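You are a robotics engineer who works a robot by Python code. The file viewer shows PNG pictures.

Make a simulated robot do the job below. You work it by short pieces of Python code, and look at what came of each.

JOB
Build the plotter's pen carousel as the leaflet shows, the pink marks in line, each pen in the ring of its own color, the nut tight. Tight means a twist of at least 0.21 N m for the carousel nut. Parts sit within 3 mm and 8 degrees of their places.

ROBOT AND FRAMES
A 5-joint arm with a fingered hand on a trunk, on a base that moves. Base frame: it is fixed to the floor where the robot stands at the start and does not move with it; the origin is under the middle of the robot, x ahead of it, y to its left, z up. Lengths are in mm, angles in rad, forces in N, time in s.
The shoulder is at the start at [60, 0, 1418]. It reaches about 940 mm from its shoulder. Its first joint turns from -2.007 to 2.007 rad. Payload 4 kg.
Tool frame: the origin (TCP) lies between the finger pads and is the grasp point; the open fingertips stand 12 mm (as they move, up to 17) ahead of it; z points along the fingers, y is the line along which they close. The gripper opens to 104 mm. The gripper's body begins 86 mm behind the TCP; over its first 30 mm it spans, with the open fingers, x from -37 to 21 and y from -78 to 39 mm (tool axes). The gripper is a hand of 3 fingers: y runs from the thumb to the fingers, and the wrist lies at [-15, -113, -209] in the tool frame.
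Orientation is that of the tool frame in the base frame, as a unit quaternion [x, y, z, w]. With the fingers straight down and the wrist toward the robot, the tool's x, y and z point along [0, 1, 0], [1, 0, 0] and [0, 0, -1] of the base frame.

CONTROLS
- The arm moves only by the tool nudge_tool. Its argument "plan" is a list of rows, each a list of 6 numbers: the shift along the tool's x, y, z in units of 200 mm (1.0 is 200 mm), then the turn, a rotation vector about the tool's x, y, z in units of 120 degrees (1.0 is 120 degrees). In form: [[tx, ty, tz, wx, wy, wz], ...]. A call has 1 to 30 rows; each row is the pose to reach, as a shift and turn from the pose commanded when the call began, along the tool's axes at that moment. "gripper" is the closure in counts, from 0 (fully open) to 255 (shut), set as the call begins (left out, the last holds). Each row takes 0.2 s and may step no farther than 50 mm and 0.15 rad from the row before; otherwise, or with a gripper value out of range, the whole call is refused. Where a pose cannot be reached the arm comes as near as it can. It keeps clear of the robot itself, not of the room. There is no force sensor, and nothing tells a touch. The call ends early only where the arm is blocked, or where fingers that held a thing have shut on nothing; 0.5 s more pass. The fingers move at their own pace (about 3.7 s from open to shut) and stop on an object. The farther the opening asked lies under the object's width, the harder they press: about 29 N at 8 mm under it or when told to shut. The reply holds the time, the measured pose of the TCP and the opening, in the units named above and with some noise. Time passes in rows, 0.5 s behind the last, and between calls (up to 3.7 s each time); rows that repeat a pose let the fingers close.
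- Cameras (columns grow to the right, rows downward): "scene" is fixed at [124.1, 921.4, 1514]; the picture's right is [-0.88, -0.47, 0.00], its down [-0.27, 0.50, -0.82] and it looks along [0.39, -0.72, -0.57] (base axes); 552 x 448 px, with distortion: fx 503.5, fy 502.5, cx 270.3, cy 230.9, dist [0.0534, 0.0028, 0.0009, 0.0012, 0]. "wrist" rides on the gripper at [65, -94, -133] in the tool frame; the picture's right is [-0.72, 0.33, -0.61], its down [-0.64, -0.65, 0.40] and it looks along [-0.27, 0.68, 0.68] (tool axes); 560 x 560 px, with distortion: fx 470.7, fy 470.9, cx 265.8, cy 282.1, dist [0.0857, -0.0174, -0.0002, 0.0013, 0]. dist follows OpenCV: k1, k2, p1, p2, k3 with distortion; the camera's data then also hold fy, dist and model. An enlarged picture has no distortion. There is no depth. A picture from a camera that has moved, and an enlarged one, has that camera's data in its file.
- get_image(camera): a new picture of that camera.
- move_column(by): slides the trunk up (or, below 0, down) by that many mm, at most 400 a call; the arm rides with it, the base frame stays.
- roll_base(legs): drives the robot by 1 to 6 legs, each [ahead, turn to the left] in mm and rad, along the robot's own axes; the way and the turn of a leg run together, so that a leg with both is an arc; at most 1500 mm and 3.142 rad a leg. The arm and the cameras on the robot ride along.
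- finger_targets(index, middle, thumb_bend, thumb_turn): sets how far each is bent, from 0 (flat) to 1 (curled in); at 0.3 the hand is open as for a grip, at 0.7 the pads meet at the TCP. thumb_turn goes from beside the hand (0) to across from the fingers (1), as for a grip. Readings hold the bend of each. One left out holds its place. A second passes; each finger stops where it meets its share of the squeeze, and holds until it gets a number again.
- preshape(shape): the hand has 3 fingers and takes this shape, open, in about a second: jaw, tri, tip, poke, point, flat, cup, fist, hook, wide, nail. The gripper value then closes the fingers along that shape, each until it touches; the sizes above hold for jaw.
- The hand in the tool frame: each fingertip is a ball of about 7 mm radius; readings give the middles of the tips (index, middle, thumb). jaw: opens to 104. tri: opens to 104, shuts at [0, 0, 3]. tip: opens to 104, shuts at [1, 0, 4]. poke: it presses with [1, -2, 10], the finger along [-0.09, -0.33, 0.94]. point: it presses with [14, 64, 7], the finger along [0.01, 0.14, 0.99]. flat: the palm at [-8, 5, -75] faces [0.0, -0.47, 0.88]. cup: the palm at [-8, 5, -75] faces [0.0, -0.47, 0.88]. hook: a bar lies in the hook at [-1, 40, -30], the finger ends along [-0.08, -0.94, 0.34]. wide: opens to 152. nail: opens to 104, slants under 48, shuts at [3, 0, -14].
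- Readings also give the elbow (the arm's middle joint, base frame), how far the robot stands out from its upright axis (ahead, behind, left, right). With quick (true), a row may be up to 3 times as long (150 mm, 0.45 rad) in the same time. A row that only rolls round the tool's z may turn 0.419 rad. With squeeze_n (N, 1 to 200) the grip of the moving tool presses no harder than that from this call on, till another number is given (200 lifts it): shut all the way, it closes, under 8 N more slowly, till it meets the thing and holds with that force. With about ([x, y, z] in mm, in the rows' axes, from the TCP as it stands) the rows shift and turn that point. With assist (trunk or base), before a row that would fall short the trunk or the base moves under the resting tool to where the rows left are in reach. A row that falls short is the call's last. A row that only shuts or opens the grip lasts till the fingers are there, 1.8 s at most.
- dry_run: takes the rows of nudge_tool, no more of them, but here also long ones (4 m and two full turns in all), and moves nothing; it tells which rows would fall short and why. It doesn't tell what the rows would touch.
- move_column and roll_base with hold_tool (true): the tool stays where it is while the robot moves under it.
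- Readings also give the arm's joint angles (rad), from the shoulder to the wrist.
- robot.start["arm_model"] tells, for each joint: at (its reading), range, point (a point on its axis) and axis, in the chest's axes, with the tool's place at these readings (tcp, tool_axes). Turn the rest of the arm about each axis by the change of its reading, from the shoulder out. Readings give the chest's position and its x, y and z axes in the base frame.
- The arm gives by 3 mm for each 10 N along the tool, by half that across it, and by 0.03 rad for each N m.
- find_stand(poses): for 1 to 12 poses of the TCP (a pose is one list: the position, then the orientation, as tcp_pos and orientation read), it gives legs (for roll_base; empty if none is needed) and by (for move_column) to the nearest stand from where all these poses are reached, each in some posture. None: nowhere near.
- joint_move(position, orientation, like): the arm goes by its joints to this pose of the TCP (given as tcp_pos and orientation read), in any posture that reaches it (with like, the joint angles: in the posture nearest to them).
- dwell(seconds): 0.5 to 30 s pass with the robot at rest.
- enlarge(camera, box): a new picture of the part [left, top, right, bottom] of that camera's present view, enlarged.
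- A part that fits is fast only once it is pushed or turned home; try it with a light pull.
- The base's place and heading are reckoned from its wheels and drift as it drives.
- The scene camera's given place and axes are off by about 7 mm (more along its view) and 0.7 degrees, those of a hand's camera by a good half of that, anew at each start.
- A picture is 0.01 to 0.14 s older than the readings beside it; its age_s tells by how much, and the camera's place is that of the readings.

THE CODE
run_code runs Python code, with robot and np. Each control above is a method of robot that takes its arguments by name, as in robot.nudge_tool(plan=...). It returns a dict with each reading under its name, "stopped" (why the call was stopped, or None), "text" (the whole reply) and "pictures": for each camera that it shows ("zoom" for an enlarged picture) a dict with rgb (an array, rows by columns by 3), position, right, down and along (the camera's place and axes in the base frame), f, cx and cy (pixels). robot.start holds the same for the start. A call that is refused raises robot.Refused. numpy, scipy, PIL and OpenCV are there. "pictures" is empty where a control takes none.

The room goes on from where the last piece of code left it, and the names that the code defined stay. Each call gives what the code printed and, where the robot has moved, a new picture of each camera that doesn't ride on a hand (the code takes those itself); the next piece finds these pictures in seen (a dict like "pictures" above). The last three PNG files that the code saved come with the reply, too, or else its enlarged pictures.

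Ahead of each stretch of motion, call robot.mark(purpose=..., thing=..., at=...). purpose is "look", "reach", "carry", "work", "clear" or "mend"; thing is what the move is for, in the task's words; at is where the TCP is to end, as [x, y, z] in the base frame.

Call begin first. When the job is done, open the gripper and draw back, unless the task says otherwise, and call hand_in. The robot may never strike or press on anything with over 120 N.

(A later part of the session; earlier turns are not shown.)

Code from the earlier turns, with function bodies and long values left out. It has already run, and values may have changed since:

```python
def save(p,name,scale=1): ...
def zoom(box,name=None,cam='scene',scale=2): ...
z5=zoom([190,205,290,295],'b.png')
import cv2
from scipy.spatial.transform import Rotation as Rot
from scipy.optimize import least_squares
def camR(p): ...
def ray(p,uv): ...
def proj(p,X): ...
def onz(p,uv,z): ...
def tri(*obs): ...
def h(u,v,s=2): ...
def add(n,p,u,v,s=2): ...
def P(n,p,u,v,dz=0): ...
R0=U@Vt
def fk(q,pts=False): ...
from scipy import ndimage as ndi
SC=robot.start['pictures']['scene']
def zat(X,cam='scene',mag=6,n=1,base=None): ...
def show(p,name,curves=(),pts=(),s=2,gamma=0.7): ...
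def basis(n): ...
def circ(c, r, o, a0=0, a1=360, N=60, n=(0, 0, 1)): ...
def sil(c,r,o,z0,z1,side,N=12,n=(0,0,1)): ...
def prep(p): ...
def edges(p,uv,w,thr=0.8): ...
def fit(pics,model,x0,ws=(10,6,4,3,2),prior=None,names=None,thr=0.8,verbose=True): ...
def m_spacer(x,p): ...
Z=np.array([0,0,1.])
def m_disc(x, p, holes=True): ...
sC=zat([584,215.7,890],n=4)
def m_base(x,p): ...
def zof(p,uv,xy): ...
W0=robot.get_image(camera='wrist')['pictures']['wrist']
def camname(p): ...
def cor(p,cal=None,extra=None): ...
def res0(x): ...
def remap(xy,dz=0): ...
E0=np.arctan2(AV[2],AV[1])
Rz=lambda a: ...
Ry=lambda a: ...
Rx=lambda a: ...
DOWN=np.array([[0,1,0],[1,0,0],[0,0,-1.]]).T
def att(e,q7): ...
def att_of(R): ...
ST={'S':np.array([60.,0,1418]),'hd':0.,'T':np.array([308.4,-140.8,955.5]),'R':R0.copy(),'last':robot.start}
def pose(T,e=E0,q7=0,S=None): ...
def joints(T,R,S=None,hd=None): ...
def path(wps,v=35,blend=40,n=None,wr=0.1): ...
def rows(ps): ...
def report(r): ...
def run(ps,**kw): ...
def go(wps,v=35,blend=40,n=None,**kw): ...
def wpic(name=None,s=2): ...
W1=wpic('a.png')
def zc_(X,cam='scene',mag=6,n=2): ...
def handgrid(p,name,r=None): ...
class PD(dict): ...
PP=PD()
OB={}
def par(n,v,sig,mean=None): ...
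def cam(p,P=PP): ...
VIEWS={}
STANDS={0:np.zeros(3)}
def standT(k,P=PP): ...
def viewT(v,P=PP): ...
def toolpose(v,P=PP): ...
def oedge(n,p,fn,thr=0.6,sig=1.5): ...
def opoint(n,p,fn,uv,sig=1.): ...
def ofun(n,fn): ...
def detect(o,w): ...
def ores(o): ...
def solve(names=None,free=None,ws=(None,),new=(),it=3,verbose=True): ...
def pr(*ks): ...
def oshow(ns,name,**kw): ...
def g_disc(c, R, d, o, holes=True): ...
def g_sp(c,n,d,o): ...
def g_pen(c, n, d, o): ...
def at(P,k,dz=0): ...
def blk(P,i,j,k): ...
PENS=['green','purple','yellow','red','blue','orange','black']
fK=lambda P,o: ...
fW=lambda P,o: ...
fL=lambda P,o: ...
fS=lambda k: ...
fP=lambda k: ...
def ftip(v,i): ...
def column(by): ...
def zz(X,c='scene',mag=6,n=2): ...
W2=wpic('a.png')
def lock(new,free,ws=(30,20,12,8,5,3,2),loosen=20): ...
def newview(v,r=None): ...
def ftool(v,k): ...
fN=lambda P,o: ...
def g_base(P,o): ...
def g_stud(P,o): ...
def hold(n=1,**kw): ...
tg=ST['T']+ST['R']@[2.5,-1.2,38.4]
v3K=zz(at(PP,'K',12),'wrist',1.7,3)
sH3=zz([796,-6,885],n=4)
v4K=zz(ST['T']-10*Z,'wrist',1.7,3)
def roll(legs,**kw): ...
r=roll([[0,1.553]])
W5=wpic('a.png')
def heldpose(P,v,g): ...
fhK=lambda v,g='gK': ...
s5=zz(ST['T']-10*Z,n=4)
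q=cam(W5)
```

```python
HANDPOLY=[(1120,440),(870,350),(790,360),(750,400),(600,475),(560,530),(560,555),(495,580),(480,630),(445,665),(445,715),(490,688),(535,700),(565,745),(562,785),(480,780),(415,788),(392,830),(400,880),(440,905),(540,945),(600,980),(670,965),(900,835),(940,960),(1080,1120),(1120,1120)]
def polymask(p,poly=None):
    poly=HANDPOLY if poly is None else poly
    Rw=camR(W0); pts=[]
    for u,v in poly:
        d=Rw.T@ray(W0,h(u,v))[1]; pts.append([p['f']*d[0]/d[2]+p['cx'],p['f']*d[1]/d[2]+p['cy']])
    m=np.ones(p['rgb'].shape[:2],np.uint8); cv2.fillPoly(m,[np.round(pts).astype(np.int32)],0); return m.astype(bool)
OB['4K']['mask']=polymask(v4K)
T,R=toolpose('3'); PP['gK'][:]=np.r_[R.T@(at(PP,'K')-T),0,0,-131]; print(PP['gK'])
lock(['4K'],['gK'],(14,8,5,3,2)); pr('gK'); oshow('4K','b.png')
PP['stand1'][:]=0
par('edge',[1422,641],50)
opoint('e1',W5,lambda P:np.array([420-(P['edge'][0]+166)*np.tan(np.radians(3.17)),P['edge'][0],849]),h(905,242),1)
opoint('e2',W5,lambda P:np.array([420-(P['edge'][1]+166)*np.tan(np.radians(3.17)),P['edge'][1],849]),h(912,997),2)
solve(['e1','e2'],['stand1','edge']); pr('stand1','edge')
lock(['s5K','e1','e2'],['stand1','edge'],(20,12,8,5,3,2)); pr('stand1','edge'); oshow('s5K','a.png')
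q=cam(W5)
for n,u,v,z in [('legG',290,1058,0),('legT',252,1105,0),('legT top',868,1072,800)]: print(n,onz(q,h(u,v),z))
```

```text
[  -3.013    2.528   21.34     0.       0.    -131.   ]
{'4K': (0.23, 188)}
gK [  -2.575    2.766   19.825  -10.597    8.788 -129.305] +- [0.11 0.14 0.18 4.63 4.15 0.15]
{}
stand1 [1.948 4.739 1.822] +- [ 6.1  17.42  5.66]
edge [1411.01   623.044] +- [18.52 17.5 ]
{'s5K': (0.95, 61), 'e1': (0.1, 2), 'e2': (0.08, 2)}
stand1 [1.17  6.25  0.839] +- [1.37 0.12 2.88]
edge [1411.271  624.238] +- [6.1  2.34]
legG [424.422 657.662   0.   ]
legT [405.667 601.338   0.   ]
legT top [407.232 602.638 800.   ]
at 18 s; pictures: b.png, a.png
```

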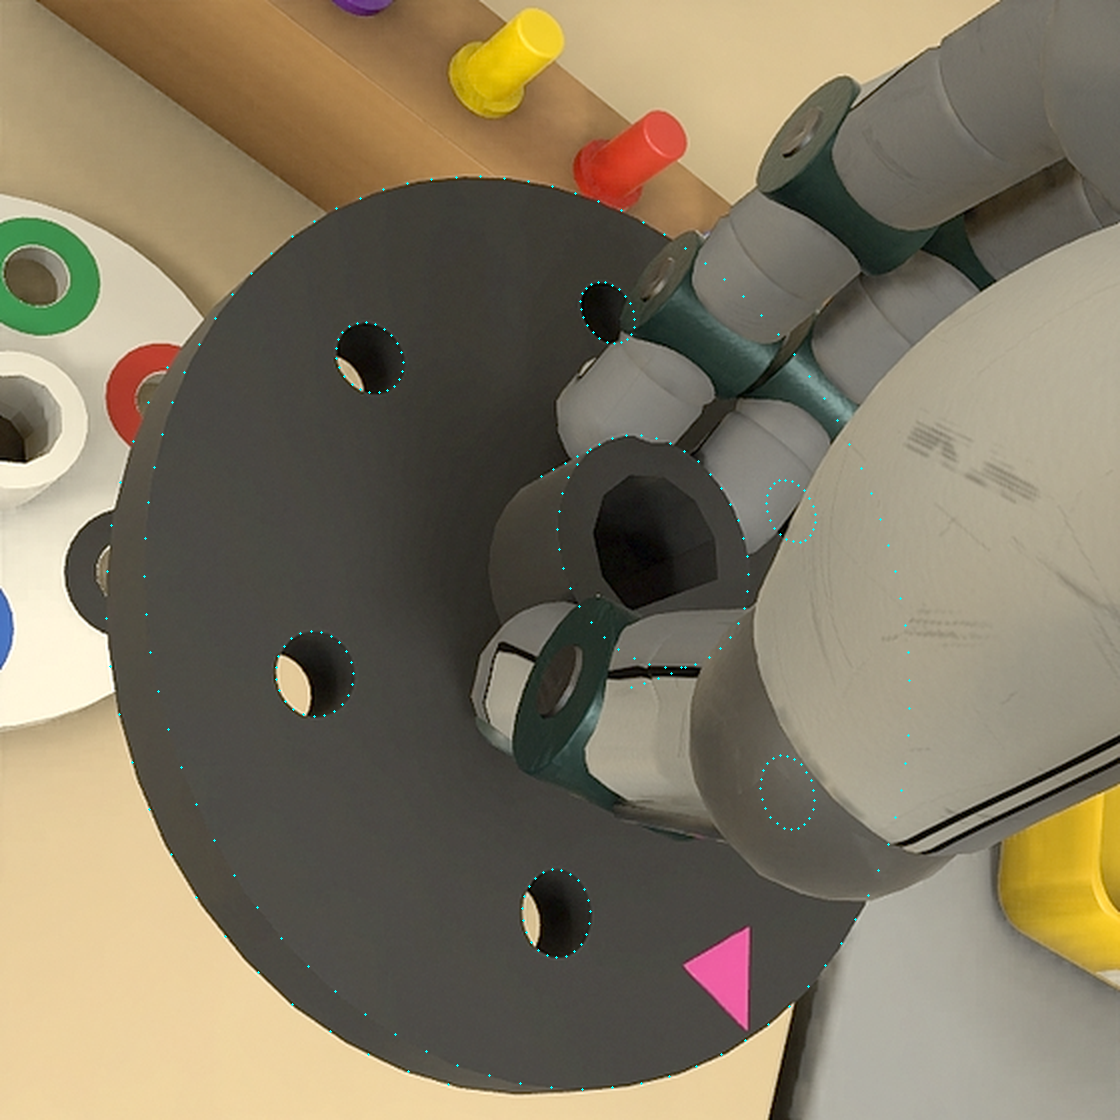

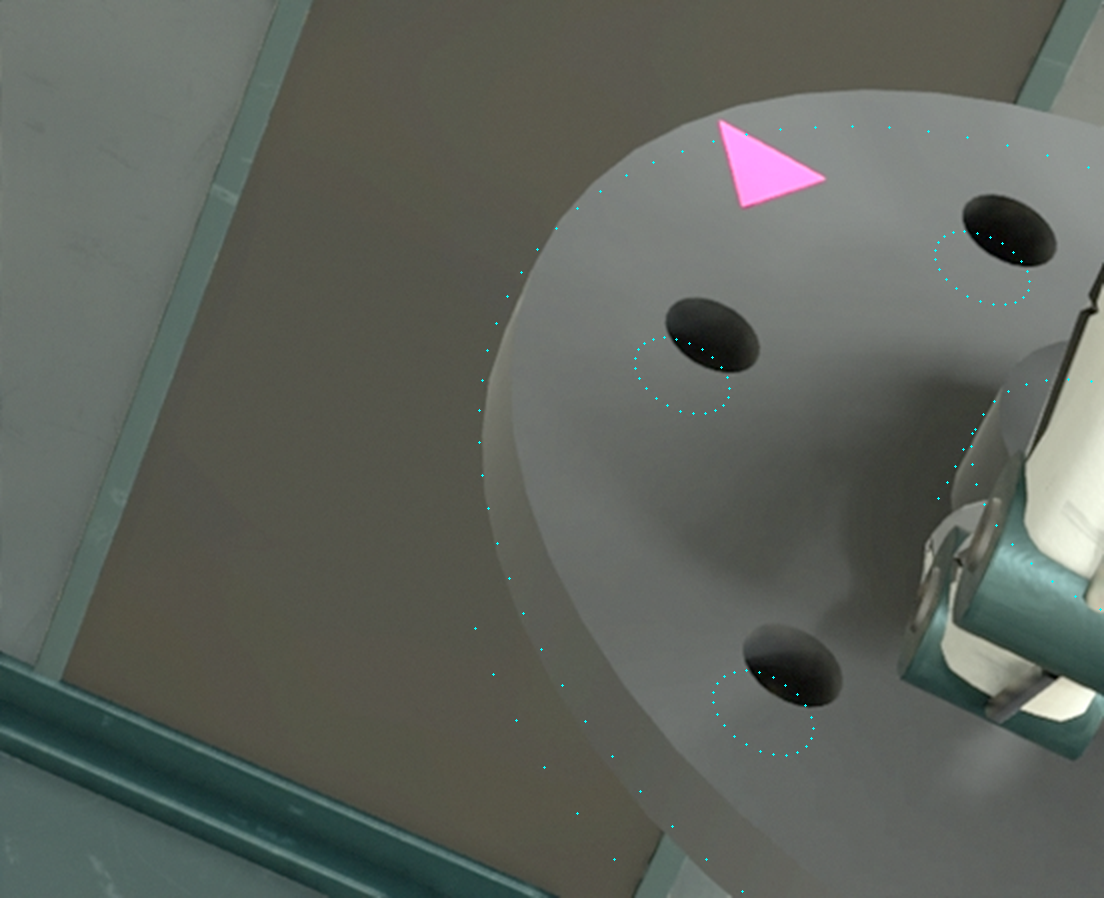

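```python
def hole(c,R,k,z): a=np.radians(30+60*k); return c+R@[36*np.cos(a),36*np.sin(a),z]
for k,uv in [(0,(712,334)),(1,(793,665)),(5,(1009,230))]: opoint('tmp%d'%k,s5,(lambda k:lambda P:hole(*heldpose(P,'5','gK'),k,10))(k),h(*uv),1)
solve(['tmp0','tmp1','tmp5','e1','e2'],['stand1','edge','v5'],it=6); [OB.pop('tmp%d'%k) for k in (0,1,5)]
lock(['s5K','e1','e2'],['stand1','edge','v5'],(5,3,2),1); pr('stand1','v5')
oedge('4W',v4K,fW,sig=2); oedge('4y',v4K,fP('yellow'),sig=2); oedge('4r',v4K,fP('red'),sig=2)
def discmask(p,c,R,d,grow=4):
    q=cam(p); pts=np.r_[proj(q,circ(c,d[1],q['position'],n=R[:,2])),proj(q,circ(c+R[:,2]*d[0],d[1],q['position'],n=R[:,2]))]
    m=np.zeros(p['rgb'].shape[:2],np.uint8); cv2.fillConvexPoly(m,cv2.convexHull(np.round(pts).astype(np.int32)),1); return ~ndi.binary_dilation(m,iterations=grow)
for n in('4W','4y','4r'): OB[n]['mask']=polymask(v4K)&discmask(v4K,*heldpose(PP,'4','gK'),PP['dK'])
lock(['4W','4y','4r'],['v4'],(10,6,3,2),3); pr('v4')
solve(ws=(2,2),new='all',verbose=False); pr('scene','wrist','zt','K','v0','v1','v2','v4','v5','stand1','gK','C','W')
def drive(x,y,hd,legs):
    for s,t in legs:
        if abs(t)<1e-6: x+=s*np.cos(hd); y+=s*np.sin(hd)
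        else: x+=s/t*(np.sin(hd+t)-np.sin(hd)); y+=s/t*(np.cos(hd)-np.cos(hd+t)); hd+=t
    return np.array([x,y,hd])
def truebase():
    R,t=standT(ST['stand']); c=R@np.r_[ST['last']['chest position'][:2],0]+t; return c[0],c[1],ST['hd']+np.arctan2(R[1,0],R[0,0])
def azim(b,X):
    S=np.array([b[0]+59.2*np.cos(b[2]),b[1]+59.2*np.sin(b[2]),0]); return np.degrees(att_of(pose(X,S=S))[2]),np.linalg.norm(np.array(X[:2])-S[:2])
print('need',-176.8-PP['gK'][5])
for L in (540,560,580,600):
    b=drive(*truebase(),[[L,0],[100,-0.86]]); print(L,b,azim(b,PP['C'][:2]),azim(b,PP['W'][:2]))
```

```text
{}
{'s5K': (0.25, 134), 'e1': (0.34, 2), 'e2': (0.86, 2)}
stand1 [-1.925 -0.522 -1.521] +- [1.57 0.82 2.98]
v5 [-0.002 -0.001 -0.628  1.953 -0.016 -0.025] +- [0.7  0.7  0.5  1.4  1.97 2.49]
{'4W': (0.22, 83), '4y': (0.24, 90), '4r': (0.25, 72)}
v4 [-0.945 -0.723 -0.772  0.938  2.601 -1.481] +- [0.62 0.78 0.92 4.4  5.21 2.14]
scene [  1.216   4.545   4.285 -11.349   3.051   1.701] +- [2.02 0.98 1.43 0.76 1.59 1.12]
wrist [ 4.43  -3.027 -6.854 -5.848  3.978 -1.003] +- [0.58 0.59 0.93 1.8  1.59 1.8 ]
zt [850.129] +- [0.74]
K [ 795.314   -5.608 -132.407] +- [0.7  0.93 0.13]
v0 [ 0.134  0.072  0.326 -0.076 -1.569 -0.031] +- [0.57 0.59 0.55 2.14 1.77 1.89]
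v1 [-0.58   0.045  0.292 -1.742  2.24   0.262] +- [0.41 0.46 0.4  1.6  1.48 1.51]
v2 [ 1.249  0.164  0.17   0.214 -2.184  0.033] +- [0.46 0.56 0.44 1.89 1.81 1.86]
v4 [-0.72  -0.375 -0.45  -0.142  1.836 -1.235] +- [0.47 0.48 0.51 2.12 2.14 1.7 ]
v5 [-0.002  0.    -0.185  0.348 -0.085 -0.028] +- [0.7  0.7  0.61 2.05 2.18 2.49]
stand1 [-1.907  0.209 -1.986] +- [2.34 1.93 3.97]
gK [  -2.527    2.758   19.901  -10.439    6.339 -129.338] +- [0.75 0.61 0.66 3.38 2.77 0.19]
C [ 565.243  237.427 -176.228] +- [0.79 0.93 1.62]
W [511.943  59.01  111.555] +- [0.64 0.88 0.13]
need -47.46169300707675
540 [ 61.897 626.538   0.674] (np.float64(-44.362510051251824), np.float64(624.8839458933996)) (np.float64(-57.43762049067764), np.float64(726.9542280330508))
560 [ 62.627 646.524   0.674] (np.float64(-45.6912231583835), np.float64(638.1570383957899)) (np.float64(-58.314199436092125), np.float64(743.2607898914288))
580 [ 63.357 666.511   0.674] (np.float64(-46.96439614533514), np.float64(651.7736305442759)) (np.float64(-59.152673620436595), np.float64(759.7438738976002))
600 [ 64.087 686.498   0.674] (np.float64(-48.18421921523618), np.float64(665.7126446836102)) (np.float64(-59.955122800591234), np.float64(776.3922372485667))
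at 18 s; pictures: none, as the robot has not moved
```

```python
robot.mark(purpose='carry',thing='black carousel disc',at=[565,238,910])
S=ST['S']; a0=np.arctan2(*(ST['T']-S)[[1,0]])
wps=[[S[0]+410*np.cos(a),S[1]+410*np.sin(a),1020] for a in np.linspace(a0,np.radians(-3),8)[1:]]
go(wps,v=45,blend=60)
r=roll([[588,0],[100,-0.86]])
newview('6'); W6=wpic('a.png'); W6['view']='6'
```

```text
t 21.4 stopped None cmd [ 411.981   37.807 1020.   ] err [-0.181  1.093 -0.2  ] rot err mrad [ 2.477 -2.931 -5.326] open 19.2 tips [[5.4, 14.6, 4.1], [-11.0, 16.3, 2.8], [-0.3, -16.5, 2.9]] bend [0.64, 0.63, 0.62, 1.0]
t 26.8 stopped None cmd [ 361.256  383.428 1020.   ] err [0.944 0.572 0.   ] rot err mrad [-2.031 -0.449 -3.626] open 19.3 tips [[5.4, 14.6, 4.1], [-11.0, 16.3, 2.8], [1.7, -16.6, 3.3]] bend [0.64, 0.64, 0.62, 1.0]
clock: 26.8
tcp_pos: [362.2, 384.0, 1020.0]
orientation: [0.95, 0.312, 0.0, 0.001]
opening: 19.3
shape: jaw
bend: [0.64, 0.64, 0.62, 1.0]
fingertips: [[5.4, 14.6, 4.1], [-11.0, 16.3, 2.8], [1.7, -16.6, 3.3]]
joint angles: [1.627, 0.527, 0.0, 2.459, 0.0, -0.492, 0.002]
elbow: [225.8, 541.6, 1574.0]
trunk travel left (down, up): [-812.0, 178.0]
robot x, y, heading: [64.0, 668.0, 0.691]
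stands out: [286.0, 286.0, 326.0, 464.0]
chest position: [59.4, 665.6, 1299.6]
chest axes: [[0.7692, 0.639, 0.0001], [-0.639, 0.7692, 0.0001], [0.0, -0.0002, 1.0]]
at 27 s; pictures: scene, a.png
```

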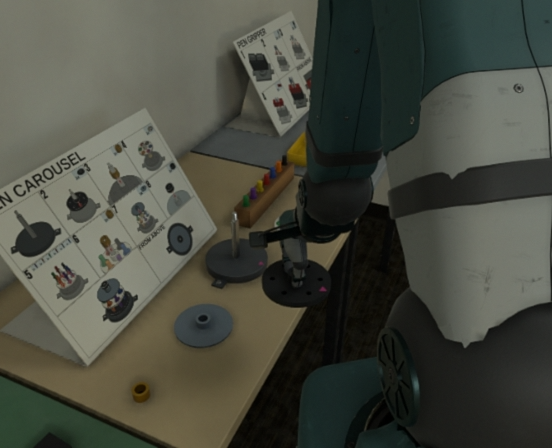

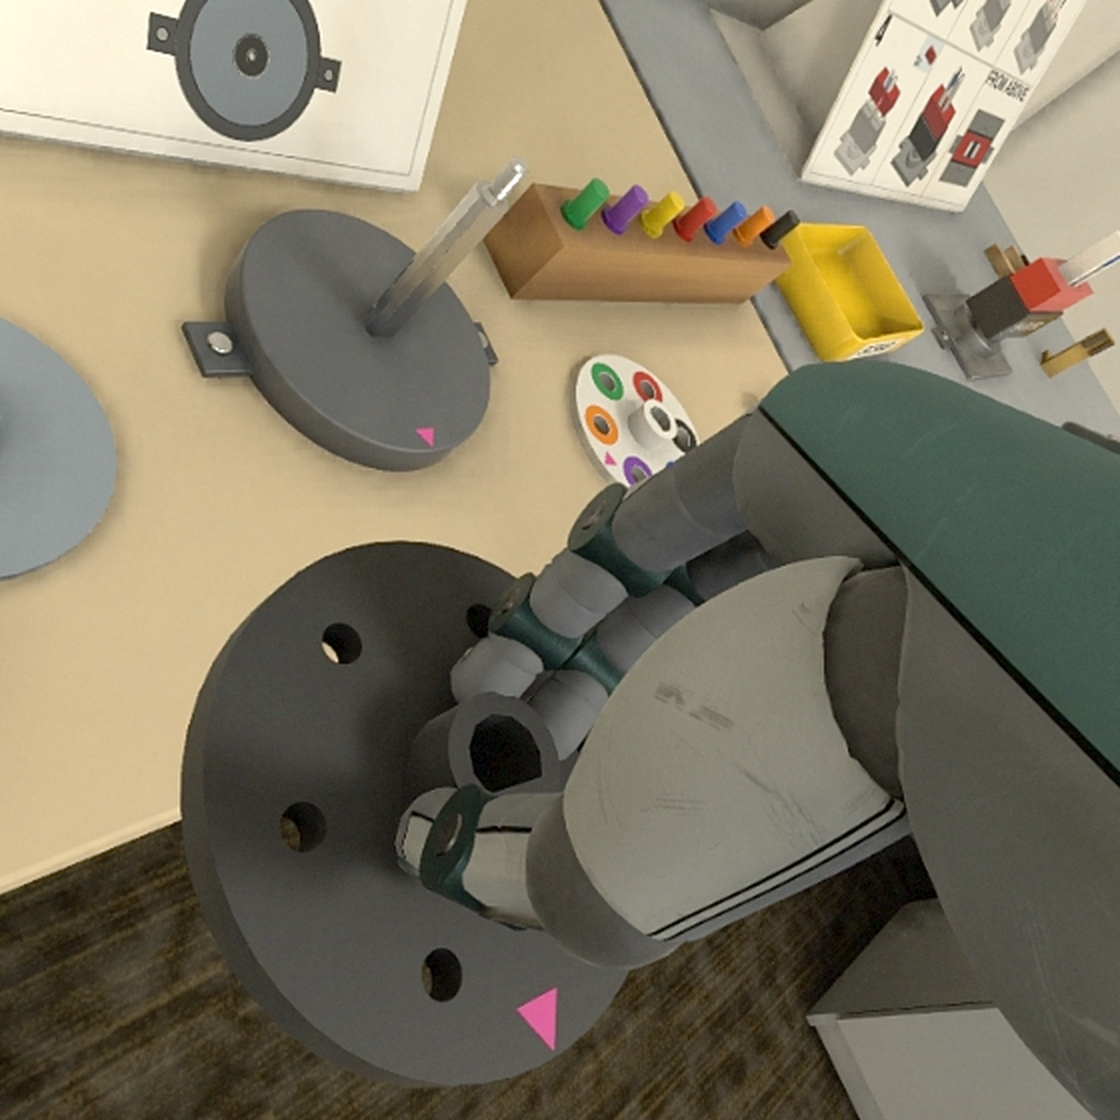

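```python
for j,(f,uv) in enumerate([(lambda P:blk(P,0,1,0),(513,298)),(lambda P:blk(P,0,0,0),(740,304)),(lambda P:blk(P,1,1,1),(535,185)),(lambda P:at(P,'C',126),(517,166))]): opoint('tmp%d'%j,W6,f,h(*uv),1)
solve(['tmp%d'%j for j in range(4)],['stand2'],it=8); [OB.pop('tmp%d'%j) for j in range(4)]; pr('stand2')
v6C=zz(at(PP,'C',25),'wrist',2.8,3); v6S=zz(at(PP,'C',105),'wrist',6,3); v6P=zz([628,25,900],'wrist',3.4,2); v6W=zz(at(PP,'W',8),'wrist',6,2); v6K=zz(ST['T']-10*Z,'wrist',1.7,3); s6=zz(ST['T']-10*Z,n=4)
oedge('6W',v6W,fW,sig=2); OB['6W']['mask']=polymask(v6W)
for k in PENS: oedge('6'+k,v6P,fP(k),sig=2)
n6=['6W']+['6'+k for k in PENS]
lock(n6,['stand2','v6'],(10,6,3,2),1); pr('stand2','v6')
par('gK6',PP['gK'],[10,10,10,100,100,20]); oedge('6K',v6K,fhK('6','gK6'),.4,2); OB['6K']['mask']=polymask(v6K); lock(['6K'],['gK6'],(10,6,3,2)); pr('gK6')
oedge('s6K',s6,fhK('6','gK6'),.4); oshow('s6K','a.png')
oedge('6C',v6C,g_base,sig=2); oedge('6Stud',v6S,g_stud,sig=2); oshow('6C','b.png'); oshow('6Stud','c.png')
```

```text
{}
stand2 [ 0.023  4.444 11.765] +- [2.42 2.5  4.34]
{'6W': (0.49, 184), '6green': (0.25, 90), '6purple': (0.01, 90), '6yellow': (0.01, 90), '6red': (0.24, 90), '6blue': (0.01, 90), '6orange': (0.01, 90), '6black': (0.24, 87)}
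stand2 [-2.273  4.638 14.204] +- [1.08 1.11 2.55]
v6 [-0.     0.005  0.003 -0.697  0.63   0.093] +- [0.7  0.7  0.37 0.63 0.83 2.49]
{'6K': (0.61, 88)}
gK6 [  -2.339    2.747   17.315  -42.613  -22.645 -128.894] +- [ 0.2   0.3   0.39 10.62  8.63  0.25]
at 27 s; pictures: a.png, b.png, c.png
```

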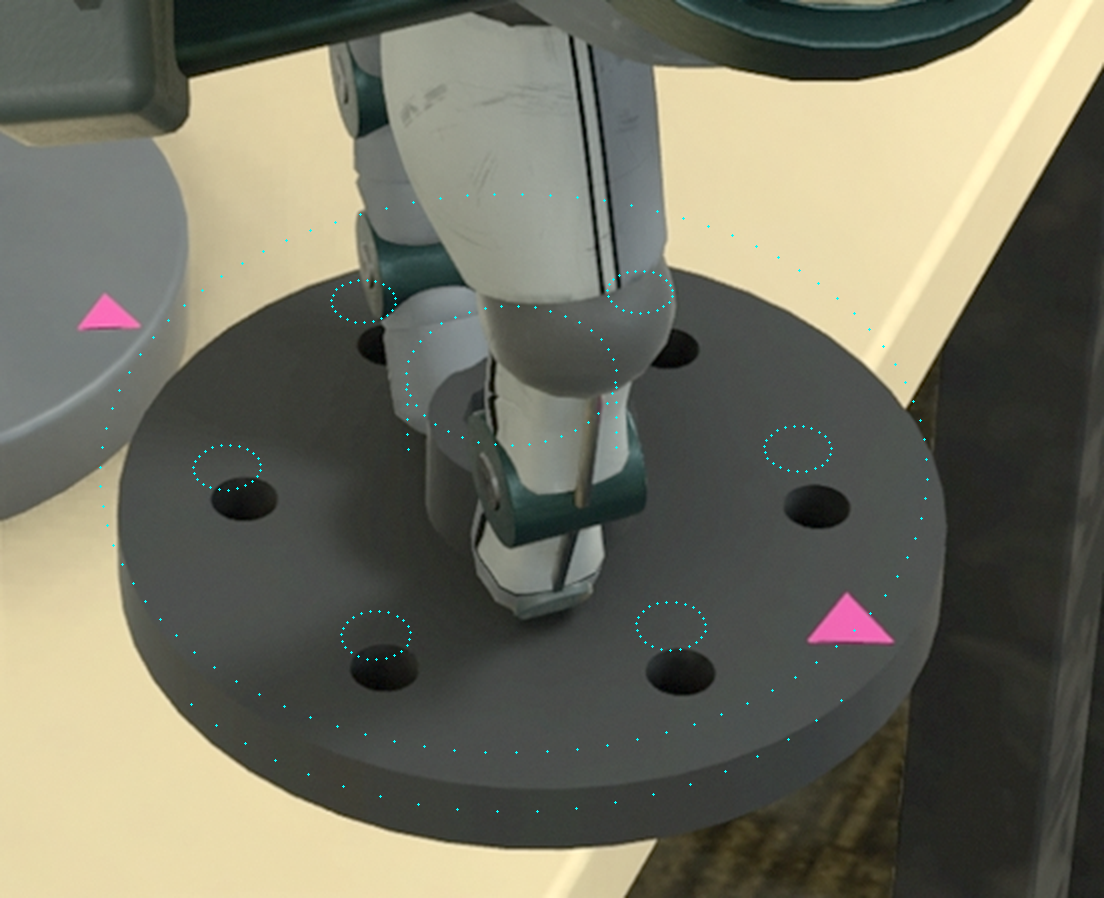

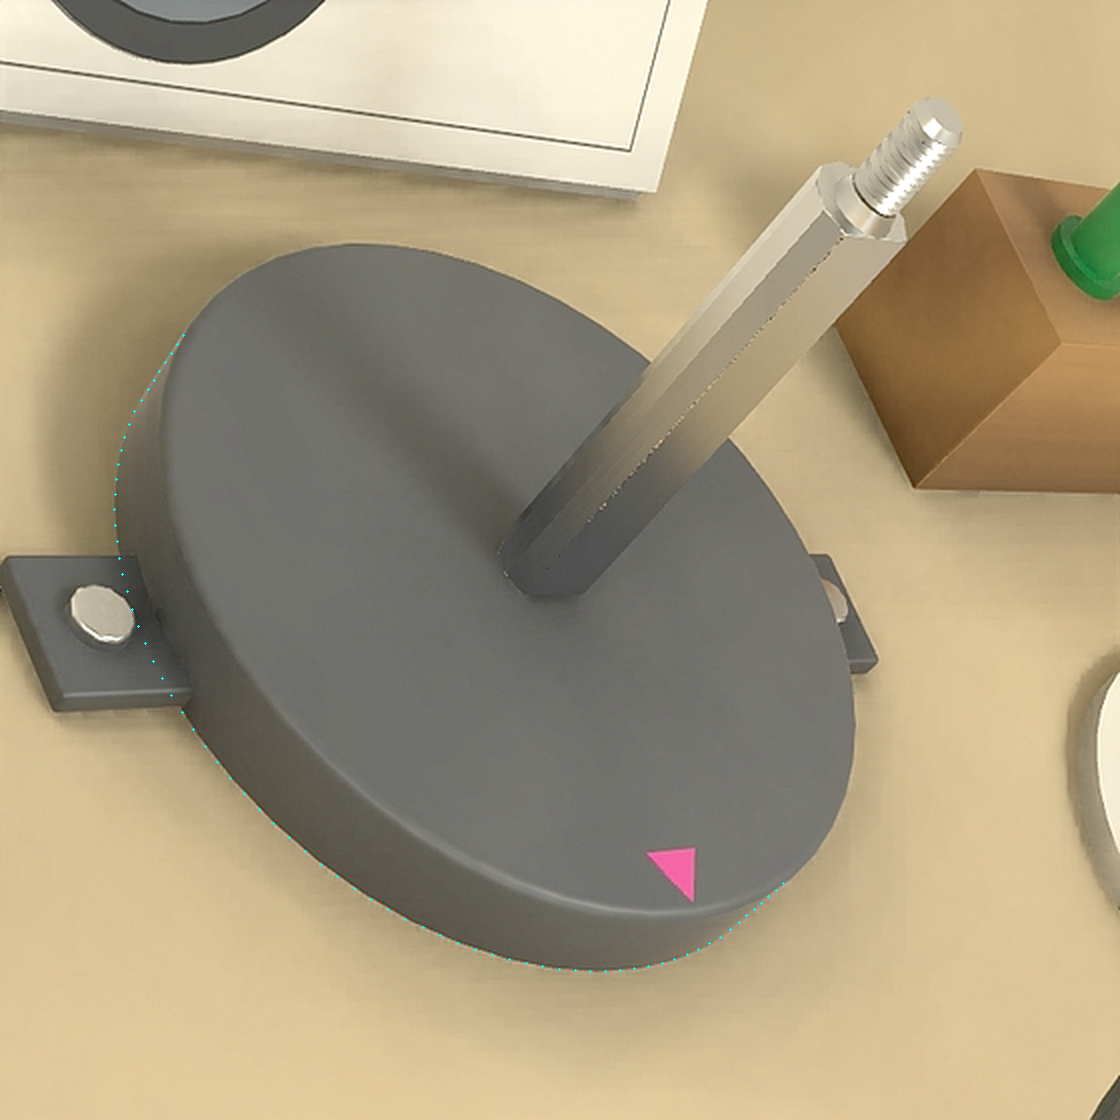

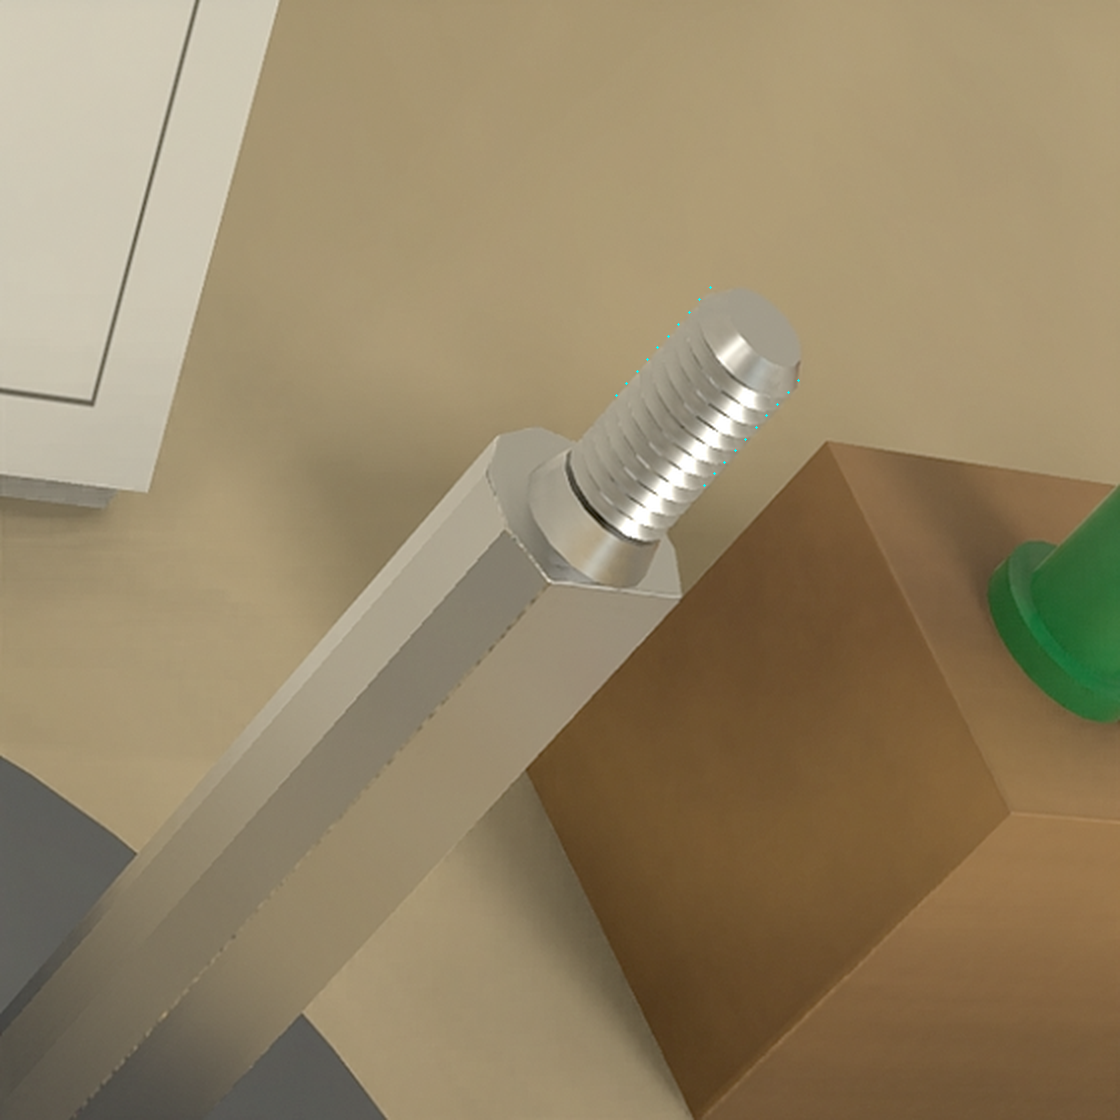

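```python
def seed(lst,free,it=8):
    for j,(p,f,uv) in enumerate(lst): opoint('tmp%d'%j,p,f,h(*uv),3)
    ns=['tmp%d'%j for j in range(len(lst))]; solve(ns,free,it=it,verbose=False); print('seed',np.concatenate([3*ores(OB.pop(n)) for n in ns]))
def fh(v,g,k,z=10): return lambda P:hole(*heldpose(P,v,g),k,z)
print([(k,proj(cam(s6),fh('6','gK6',k)(PP))[0]*2,proj(cam(W6),fh('6','gK6',k)(PP))[0]*2) for k in range(6)])
PP['gK6'][:]=PP['gK']
seed([(s6,fh('6','gK6',0),(816,506)),(s6,fh('6','gK6',5),(680,671)),(s6,fh('6','gK6',4),(383,667)),(s6,fh('6','gK6',3),(244,499)),(W6,fh('6','gK6',3),(341,644)),(W6,fh('6','gK6',4),(303,826)),(W6,fh('6','gK6',5),(441,974))],['gK6'])
lock(['6K','s6K'],['gK6'],(6,4,3,2)); pr('gK6')
def g_stud(P,o):
    c=at(P,'C'); d=P['dC']; return [sil(c,d[4],o,113,123,1,10),sil(c,d[4],o,113,123,-1,10)]
OB['6Stud']['fn']=g_stud; OB['sStud']['fn']=g_stud
def cpt(P,x): return at(P,'C')+Rz(np.radians(P['C'][2]))@np.array(x,float)
par('mk',[61,53,4.6,20.2],[2,2,2,.3]); par('bolt',[72,6.5],3); par('flat',[5.5,5.8],2)
opoint('cm',sC,lambda P:cpt(P,[P['mk'][0],0,P['mk'][3]]),h(882,647),1)
opoint('cm2',sC,lambda P:cpt(P,[P['mk'][1],P['mk'][2],P['mk'][3]]),h(847,615),1)
opoint('cm3',sC,lambda P:cpt(P,[P['mk'][1],-P['mk'][2],P['mk'][3]]),h(819,653),1)
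opoint('6cm',v6C,OB['cm']['fn'],h(694,902),1);opoint('6cm2',v6C,OB['cm2']['fn'],h(695,848),1);opoint('6cm3',v6C,OB['cm3']['fn'],h(645,852),1)
opoint('6bolt',v6C,lambda P:cpt(P,[0,-P['bolt'][0],P['bolt'][1]]),h(104,612),1.5); opoint('sbolt',z5,OB['6bolt']['fn'],h(340,765),1.5)
opoint('6top',v6S,OB['ctop']['fn'],h(762,326),2)
opoint('6f1',v6S,lambda P:cpt(P,[P['flat'][0],-P['flat'][1],P['dC'][6]]),h(551,583),1.5); opoint('6f2',v6S,lambda P:cpt(P,[P['flat'][0],P['flat'][1],P['dC'][6]]),h(682,597),1.5)
solve(ws=(4,3,2,2),new='all'); pr('scene','wrist','zt','v6','stand2','gK6','C','dC','flat','mk','bolt','W')
oshow('s6K','a.png'); oshow('6K','b.png')
print(truebase(),azim(truebase(),PP['C'][:2]),'need',PP['C'][2]-PP['gK6'][5])
```

```text
[(0, array([797.725, 448.144]), array([603.292, 878.773])), (1, array([639.757, 291.31 ]), array([603.66 , 711.608])), (2, array([363.19 , 300.482]), array([492.358, 596.459])), (3, array([226.51 , 466.783]), array([350.147, 624.808])), (4, array([375.437, 634.686]), array([317.699, 810.745])), (5, array([670.696, 625.218]), array([463.867, 952.034]))]
seed [-0.714  0.034 -1.119  0.369 -0.303  0.531 -0.206  0.288  1.416  0.253  0.989  0.589  1.31   0.362]
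{'6K': (1.08, 178), 's6K': (0.22, 287)}
gK6 [  -3.675   -0.593   22.339   -8.928    6.114 -131.064] +- [0.05 0.1  0.1  1.78 1.36 0.11]
{'sK': (0.24, 286), 'sW': (0.24, 300), 'sL': (0.01, 200), 'sA': (0.0, 165), 'sB': (0.02, 165), 'sgreen': (0.25, 90), 'spurple': (0.24, 90), 'syellow': (0.24, 90), 'sred': (0.25, 90), 'sblue': (0.01, 90), 'sorange': (0.01, 90), 'sblack': (0.25, 90), 'b1': (0.6, 2), 'b2': (0.26, 2), 'b3': (0.2, 2), 'b4': (1.02, 2), 'b5': (0.12, 2), 'b6': (0.17, 2), 'b7': (0.43, 2), 'b8': (0.06, 2), 'b9': (0.06, 2), 'b10': (0.85, 2), 'b11': (0.68, 2), 't00': (1.09, 2), 't01': (1.7, 2), 't02': (3.28, 2), 't03': (2.46, 2), 't10': (2.57, 2), 't11': (2.05, 2), 't12': (0.59, 2), 't13': (2.97, 2), '1K': (0.25, 301), '1W': (0.25, 261), '0black': (0.22, 90), '1green': (0.23, 90), '1purple': (0.25, 90), '1yellow': (0.25, 90), 'scale': (0.25, 2), '2K': (0.25, 291), 'hDIP1': (0.73, 2), 'hDIP2': (0.18, 2), 'hDIPw': (3.41, 2), 'hPIP1': (1.2, 2), 'hPIP2': (0.24, 2), 'hPIPw': (1.51, 2), 'hIP1': (2.08, 2), 'hIP2': (0.39, 2), 'hIPw': (0.38, 2), 't22': (1.54, 2), 't23': (1.2, 2), 't24': (1.94, 2), 'n1': (0.39, 2), 'n2': (0.23, 2), 'sC': (0.27, 69), 'sStud': (0.49, 19), 'cm': (0.08, 2), 'ctop': (0.25, 2), 'csh': (0.49, 2), '4K': (0.24, 187), 's5K': (0.23, 135), 'e1': (0.22, 2), 'e2': (0.71, 2), '4W': (0.24, 83), '4y': (0.01, 90), '4r': (0.01, 72), '6W': (0.27, 184), '6green': (0.25, 90), '6purple': (0.01, 90), '6yellow': (0.01, 90), '6red': (0.24, 90), '6blue': (0.13, 90), '6orange': (0.24, 90), '6black': (0.24, 86), '6K': (0.02, 187), 's6K': (0.02, 285), '6C': (0.26, 71), '6Stud': (0.47, 20), 'cm2': (0.3, 2), 'cm3': (1.02, 2), '6cm': (0.32, 2), '6cm2': (0.3, 2), '6cm3': (0.15, 2), '6bolt': (0.46, 2), 'sbolt': (0.63, 2), '6top': (0.44, 2), '6f1': (0.69, 2), '6f2': (0.83, 2)}
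scene [  1.2     5.052   4.492 -10.902   3.106   1.282] +- [1.94 0.79 1.34 0.61 1.52 1.07]
wrist [ 4.332 -3.026 -6.975 -5.855  4.331 -1.085] +- [0.55 0.57 0.92 1.66 1.42 1.68]
zt [850.136] +- [0.72]
v6 [-0.002  0.005  0.091 -0.407  0.351  0.109] +- [0.7  0.7  0.41 1.38 1.4  2.49]
stand2 [-3.328  4.159 15.58 ] +- [1.58 1.45 2.96]
gK6 [  -3.131   -0.761   22.131   -9.263    7.811 -131.119] +- [0.74 0.6  0.65 2.16 1.93 0.14]
C [ 565.012  237.54  -178.188] +- [0.76 0.89 0.37]
dC [ 63.552  20.      8.      8.      3.853 125.707 106.831] +- [0.14 3.   3.   3.   0.07 0.3  0.23]
flat [5.283 6.054] +- [0.18 0.2 ]
mk [62.355 53.086  5.269 19.977] +- [0.31 0.25 0.22 0.28]
bolt [71.986  5.572] +- [0.7  0.93]
W [511.822  59.062 111.527] +- [0.64 0.87 0.12]
(np.float64(56.07226941813308), np.float64(669.7588302234848), np.float64(0.7087814861443176)) (np.float64(-46.713299103808325), np.float64(660.9860390142469)) need -47.069100554488955
at 27 s; pictures: a.png, b.png
```

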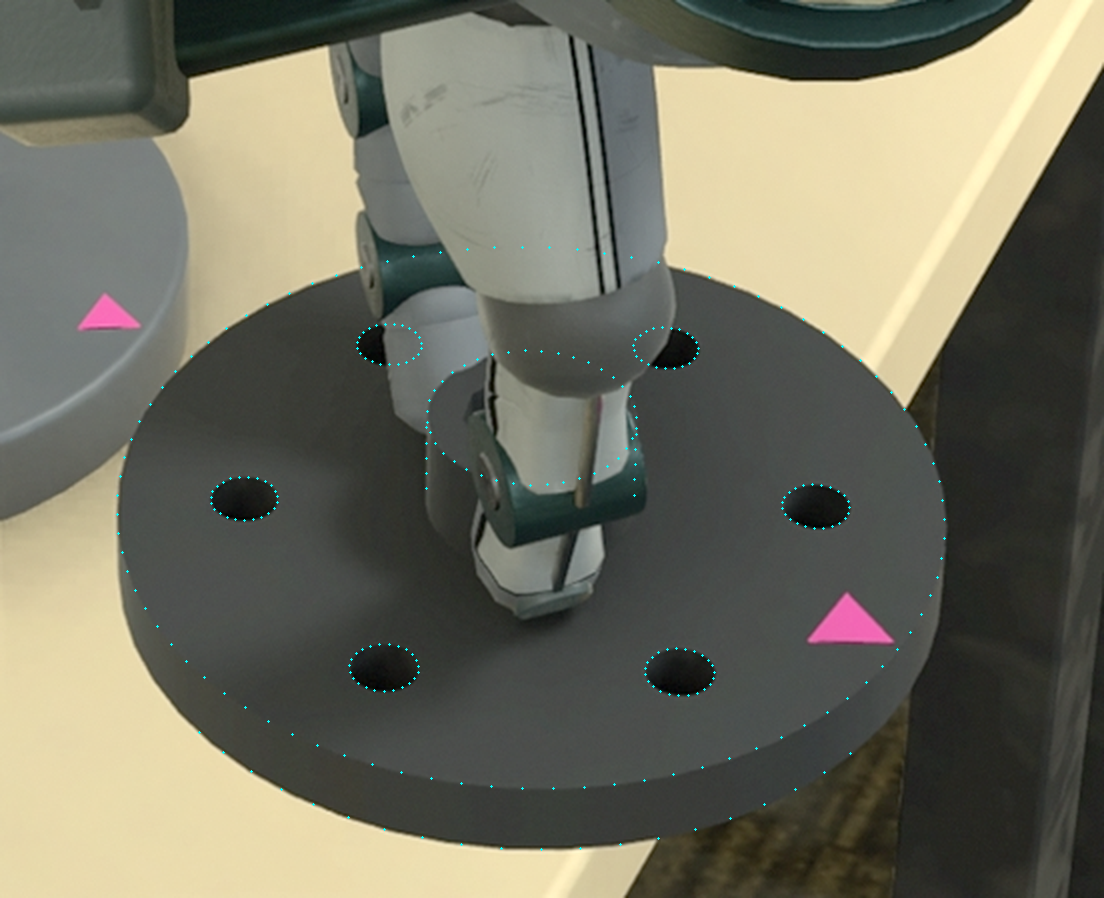

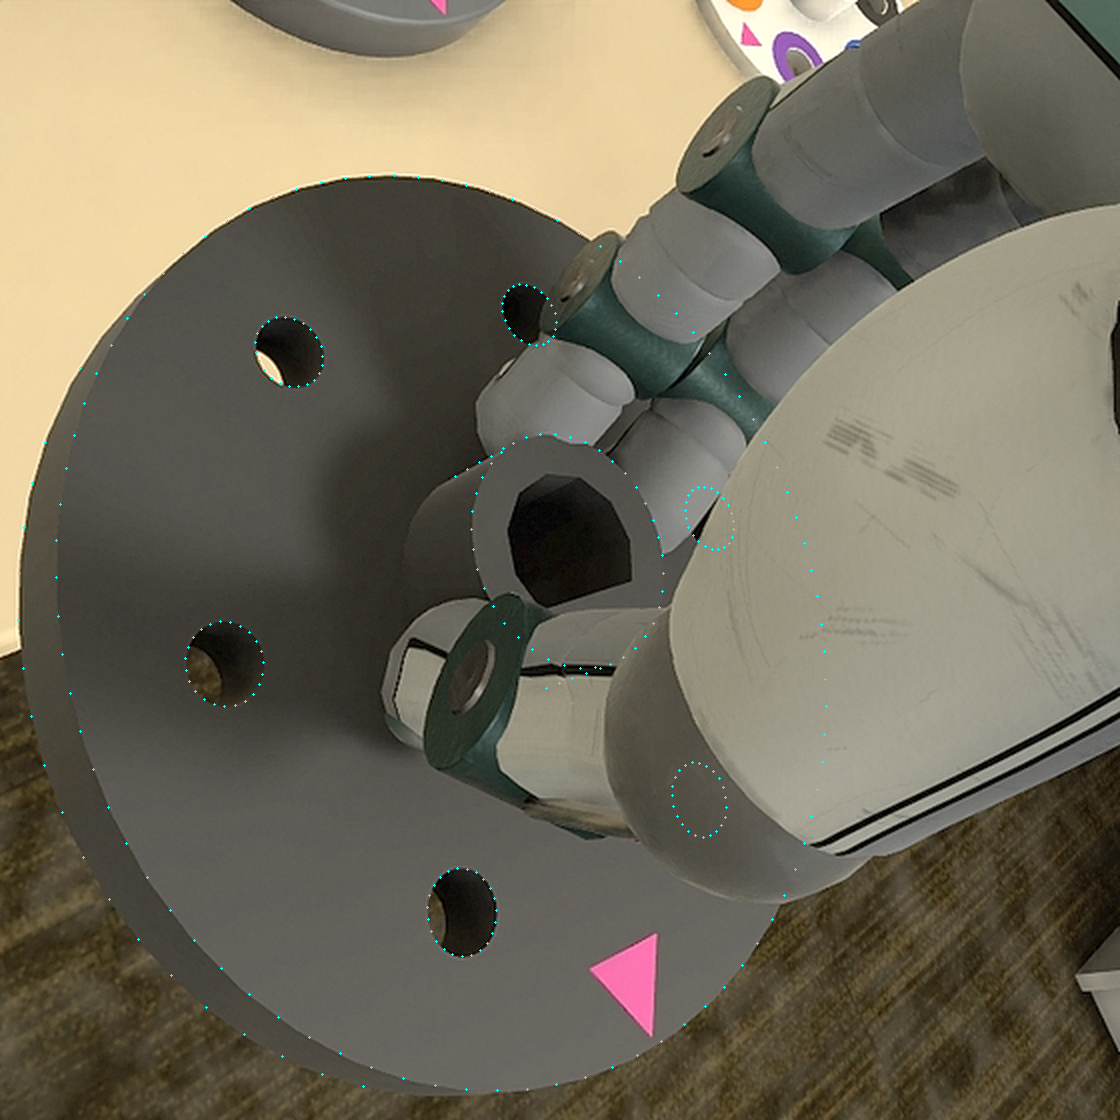

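```python
for v,p in [('0',W0),('1',W1),('2',W2),('3',v3K),('4',v4K),('5',W5),('6',W6),('6',v6K)]:
    raw=p.get('_raw',p); V=VIEWS[v]; Rc=V['R'].T@camR(raw)
    if v=='0': Rc0=Rc
    print(v,V['R'].T@(raw['position']-V['T']),1000*Rot.from_matrix(Rc@Rc0.T).as_rotvec(),'| vs cmd',V['cR'].T@(raw['position']-V['cT']),1000*Rot.from_matrix(V['cR'].T@camR(raw)@Rc0.T).as_rotvec(),PP['v'+v][:3])
pr('gK')
```

```text
0 [  66.233  -94.501 -133.104] [0. 0. 0.] | vs cmd [ -23.219 -247.797    0.4  ] [-488.273 -111.754  600.472] [0.175 0.039 0.378]
1 [  66.356  -93.295 -132.152] [-1.313  0.197  1.703] | vs cmd [  65.042  -94.524 -131.8  ] [-4.127 -2.645 -0.407] [-0.601  0.06   0.292]
2 [  65.348  -95.275 -131.761] [-0.712  1.086 -1.569] | vs cmd [  64.885  -95.801 -132.096] [ 0.683 -0.403 -1.98 ] [1.278 0.138 0.142]
3 [  65.634  -92.796 -132.312] [-0.517 -0.731 -1.954] | vs cmd [  66.819  -93.897 -133.292] [-0.483  1.986 -1.865] [0. 0. 0.]
4 [  66.468  -92.466 -134.06 ] [ 0.921  0.056 -2.114] | vs cmd [  65.338  -94.43  -133.389] [-1.906 -0.095  0.834] [-0.77  -0.338 -0.453]
5 [  64.916  -93.36  -130.7  ] [ 0.157 -0.121 -1.066] | vs cmd [  64.198  -93.191 -130.889] [ 0.157 -0.287  1.818] [-0.002  0.    -0.292]
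6 [  64.934  -95.309 -131.722] [-0.618  3.045 -0.765] | vs cmd [  66.49   -95.22  -131.485] [-2.522  2.193  2.858] [-0.002  0.005  0.091]
6 [  64.934  -95.309 -131.722] [-0.618  3.045 -0.765] | vs cmd [  66.49   -95.22  -131.485] [-2.522  2.193  2.858] [-0.002  0.005  0.091]
gK [  -2.517    2.723   19.917  -10.658    5.877 -129.349] +- [0.74 0.6  0.65 3.33 2.69 0.19]
at 27 s; pictures: none, as the robot has not moved
```

```python
VP={'0':W0,'1':W1,'2':W2,'3':v3K,'4':v4K,'5':W5,'6':W6}
VIEWS['0']['cT']=np.array([308.4,-140.8,955.5]); VIEWS['0']['cR']=R0.copy()
MP=np.array([65.4,-94,-132.6]); MR=Rot.from_matrix([VIEWS[v]['R'].T@camR(p.get('_raw',p)) for v,p in VP.items()]).mean().as_matrix()
VS=np.array([.45,.45,.45,1.5,1.5,1.5])
def setview(v,p,contact=False):
    V=VIEWS[v]; r=V['r']; raw=p.get('_raw',p)
    R1=Rot.from_quat(r['orientation']).as_matrix(); R2=camR(raw)@MR.T; T1=np.array(r['tcp_pos']); T2=raw['position']-R2@MP
    w=.5 if contact else .25
    V['T']=V['cT']+w*(T1+T2-2*V['cT']); V['R']=Rot.from_matrix([V['cR'],R1,R2]).mean([0.001 if contact else .4,.3,.3]).as_matrix(); par('v'+v,np.zeros(6),VS*(1.5 if contact else 1))
for v,p in VP.items(): setview(v,p)
def newview(v,name=None,contact=False):
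    VIEWS[v]=dict(stand=ST['stand'],r=ST['last'],cT=ST['T'].copy(),cR=ST['R'].copy()); ST['view']=v; p=wpic(name); p['view']=v; VP[v]=p; setview(v,p,contact); return p
def cam(p,P=PP):
    raw=p.get('_raw',p); nm=camname(raw); c=P[nm]
    if nm=='wrist':
        T,Rt=toolpose(p['view'],P); pos=T+Rt@MP; R=Rt@MR
    else: pos,R=np.array(SC['position']),RSC
    pos=pos+R@c[:3]; R=R@Rot.from_rotvec(c[3:]/1000).as_matrix()
    q=dict(p); q.update(position=pos,right=R[:,0],down=R[:,1],along=R[:,2]); q['_raw']={k:raw[k] for k in('position','right','down','along')}
    return q
RSC=camR(SC)
def resolve():
    for o in OB.values():
        if o['kind']=='e': o['w']=200
    solve(it=3)
    for o in OB.values():
        if o['kind']=='e': o['w']=2
    solve(it=4)
resolve(); pr('scene','wrist','zt','v0','v1','v2','v4','v5','v6','stand1','stand2','gK','gK6','C','dC','W','A','B','L','N')
```

```text
{}
{}
scene [  0.241   5.675   4.019 -10.705   3.843   1.178] +- [1.58 0.72 1.2  0.56 1.25 0.86]
wrist [ 3.521 -2.747 -7.354 -5.568  5.041 -0.439] +- [0.49 0.51 0.83 1.22 1.03 1.27]
zt [850.12] +- [0.63]
v0 [ 0.149  0.325  0.095  0.143 -0.756  0.885] +- [0.4  0.39 0.37 1.4  1.15 1.23]
v1 [-0.242 -0.326 -0.005 -0.956  0.092 -0.239] +- [0.29 0.31 0.26 1.03 0.91 1.04]
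v2 [ 0.451  0.146  0.126 -0.318 -0.037  0.154] +- [0.32 0.39 0.29 1.28 1.25 1.28]
v4 [-0.319 -0.21   0.063  0.008  0.197 -1.059] +- [0.32 0.31 0.35 1.34 1.32 1.16]
v5 [-0.001  0.001  0.14  -0.348 -0.096 -0.008] +- [0.45 0.45 0.41 1.35 1.4  1.5 ]
v6 [-0.001  0.003 -0.349 -0.02  -0.137  0.033] +- [0.45 0.45 0.31 0.98 0.99 1.5 ]
stand1 [-1.867  1.502 -1.081] +- [1.88 1.57 3.17]
stand2 [-3.09   5.691 14.127] +- [1.21 1.05 1.92]
gK [  -3.141    0.608   21.552   -9.589    8.256 -129.495] +- [0.69 0.54 0.61 3.12 2.28 0.16]
gK6 [  -2.624   -0.045   21.518  -11.38     7.589 -131.146] +- [0.69 0.53 0.6  1.93 1.69 0.12]
C [ 564.862  238.285 -178.174] +- [0.63 0.8  0.36]
dC [ 63.549  20.      8.      8.      3.868 125.694 106.81 ] +- [0.14 3.   3.   3.   0.06 0.29 0.23]
W [511.561  59.72  111.5  ] +- [0.54 0.77 0.1 ]
A [517.073 -88.079] +- [0.58 0.85]
B [526.947 582.273] +- [0.97 0.85]
L [525.585 416.665] +- [0.78 0.82]
N [852.525 109.822] +- [0.94 0.84]
at 27 s; pictures: none, as the robot has not moved
```

```python
def toodo(X):
    R,t=standT(ST['stand']); return R.T@(np.array(X,float)-t)
def axis_tool(g): x=PP[g]; return DOWN.T@Rot.from_rotvec([x[3]/1000,x[4]/1000,0]).as_matrix()@Z
def level(nt):
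    s=least_squares(lambda x:(att(*x)@nt)[:2],[E0,0]); return s.x
def place(g,X,eq=None):
    e,q7=level(axis_tool(g)) if eq is None else eq; X=toodo(X); T=X.copy(); off=PP[g][:3] if isinstance(g,str) else np.array(g,float)
    for _ in range(6): T=X-pose(T,e,q7)@off
    return np.r_[T,e,q7]
def offs(v,g,target=None,hgt=24):
    c,R=heldpose(PP,v,g); t=at(PP,'C') if target is None else target
    print('bottom',c-t,'top',c+R[:,2]*hgt-t,'axis',R[:,2],'yaw',(np.degrees(np.arctan2(R[1,0],R[0,0]))-PP['C'][2]+180)%360-180); return c-t
tg=place('gK6',at(PP,'C',131)); print(tg)
robot.mark(purpose='carry',thing='black carousel disc',at=[float(tg[0]),float(tg[1]),910])
go([tg+[0,0,20,0,0],tg],v=38,blend=25)
W7=newview('7','c.png'); v7K=zz(ST['T']-10*Z,'wrist',1.7,3); s7=zz(at(PP,'C',125),n=4); v7C=zz(at(PP,'C',20),'wrist',2,3)
par('gK7',PP['gK6'],[3,3,3,30,30,5]); oedge('7K',v7K,fhK('7','gK7'),.4,2); OB['7K']['mask']=polymask(v7K); lock(['7K'],['gK7'],(8,5,3,2)); pr('gK7')
oedge('s7K',s7,fhK('7','gK7'),.4); lock(['s7K'],['v7'],(8,5,3,2),2); pr('v7'); offs('7','gK7')
oshow('s7K','a.png'); oedge('7C',v7C,g_base,sig=2); oshow('7C','b.png')
```

```text
[ 563.482  227.124 1002.667    0.917    0.019]
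t 29.1 stopped None cmd [ 563.482  227.124 1002.667] err [-0.182  0.176  1.133] rot err mrad [ 0.807 -4.687 -6.425] open 19.3 tips [[5.4, 14.6, 4.1], [-11.0, 16.3, 2.8], [0.0, -16.9, 3.7]] bend [0.64, 0.64, 0.62, 1.0]
{'7K': (0.02, 186)}
gK7 [  -2.966    0.046   21.456  -13.044    6.841 -130.469] +- [0.11 0.13 0.18 4.55 4.1  0.15]
{'s7K': (0.01, 293)}
v7 [ 0.531  0.249 -0.222  2.578  0.674 -0.702] +- [0.34 0.54 0.41 1.42 1.53 1.92]
bottom [  0.579   0.609 130.832] top [  0.548   0.562 154.832] axis [-0.001 -0.002  1.   ] yaw -0.07132318176508079
at 29 s; pictures: scene, c.png, a.png, b.png
```

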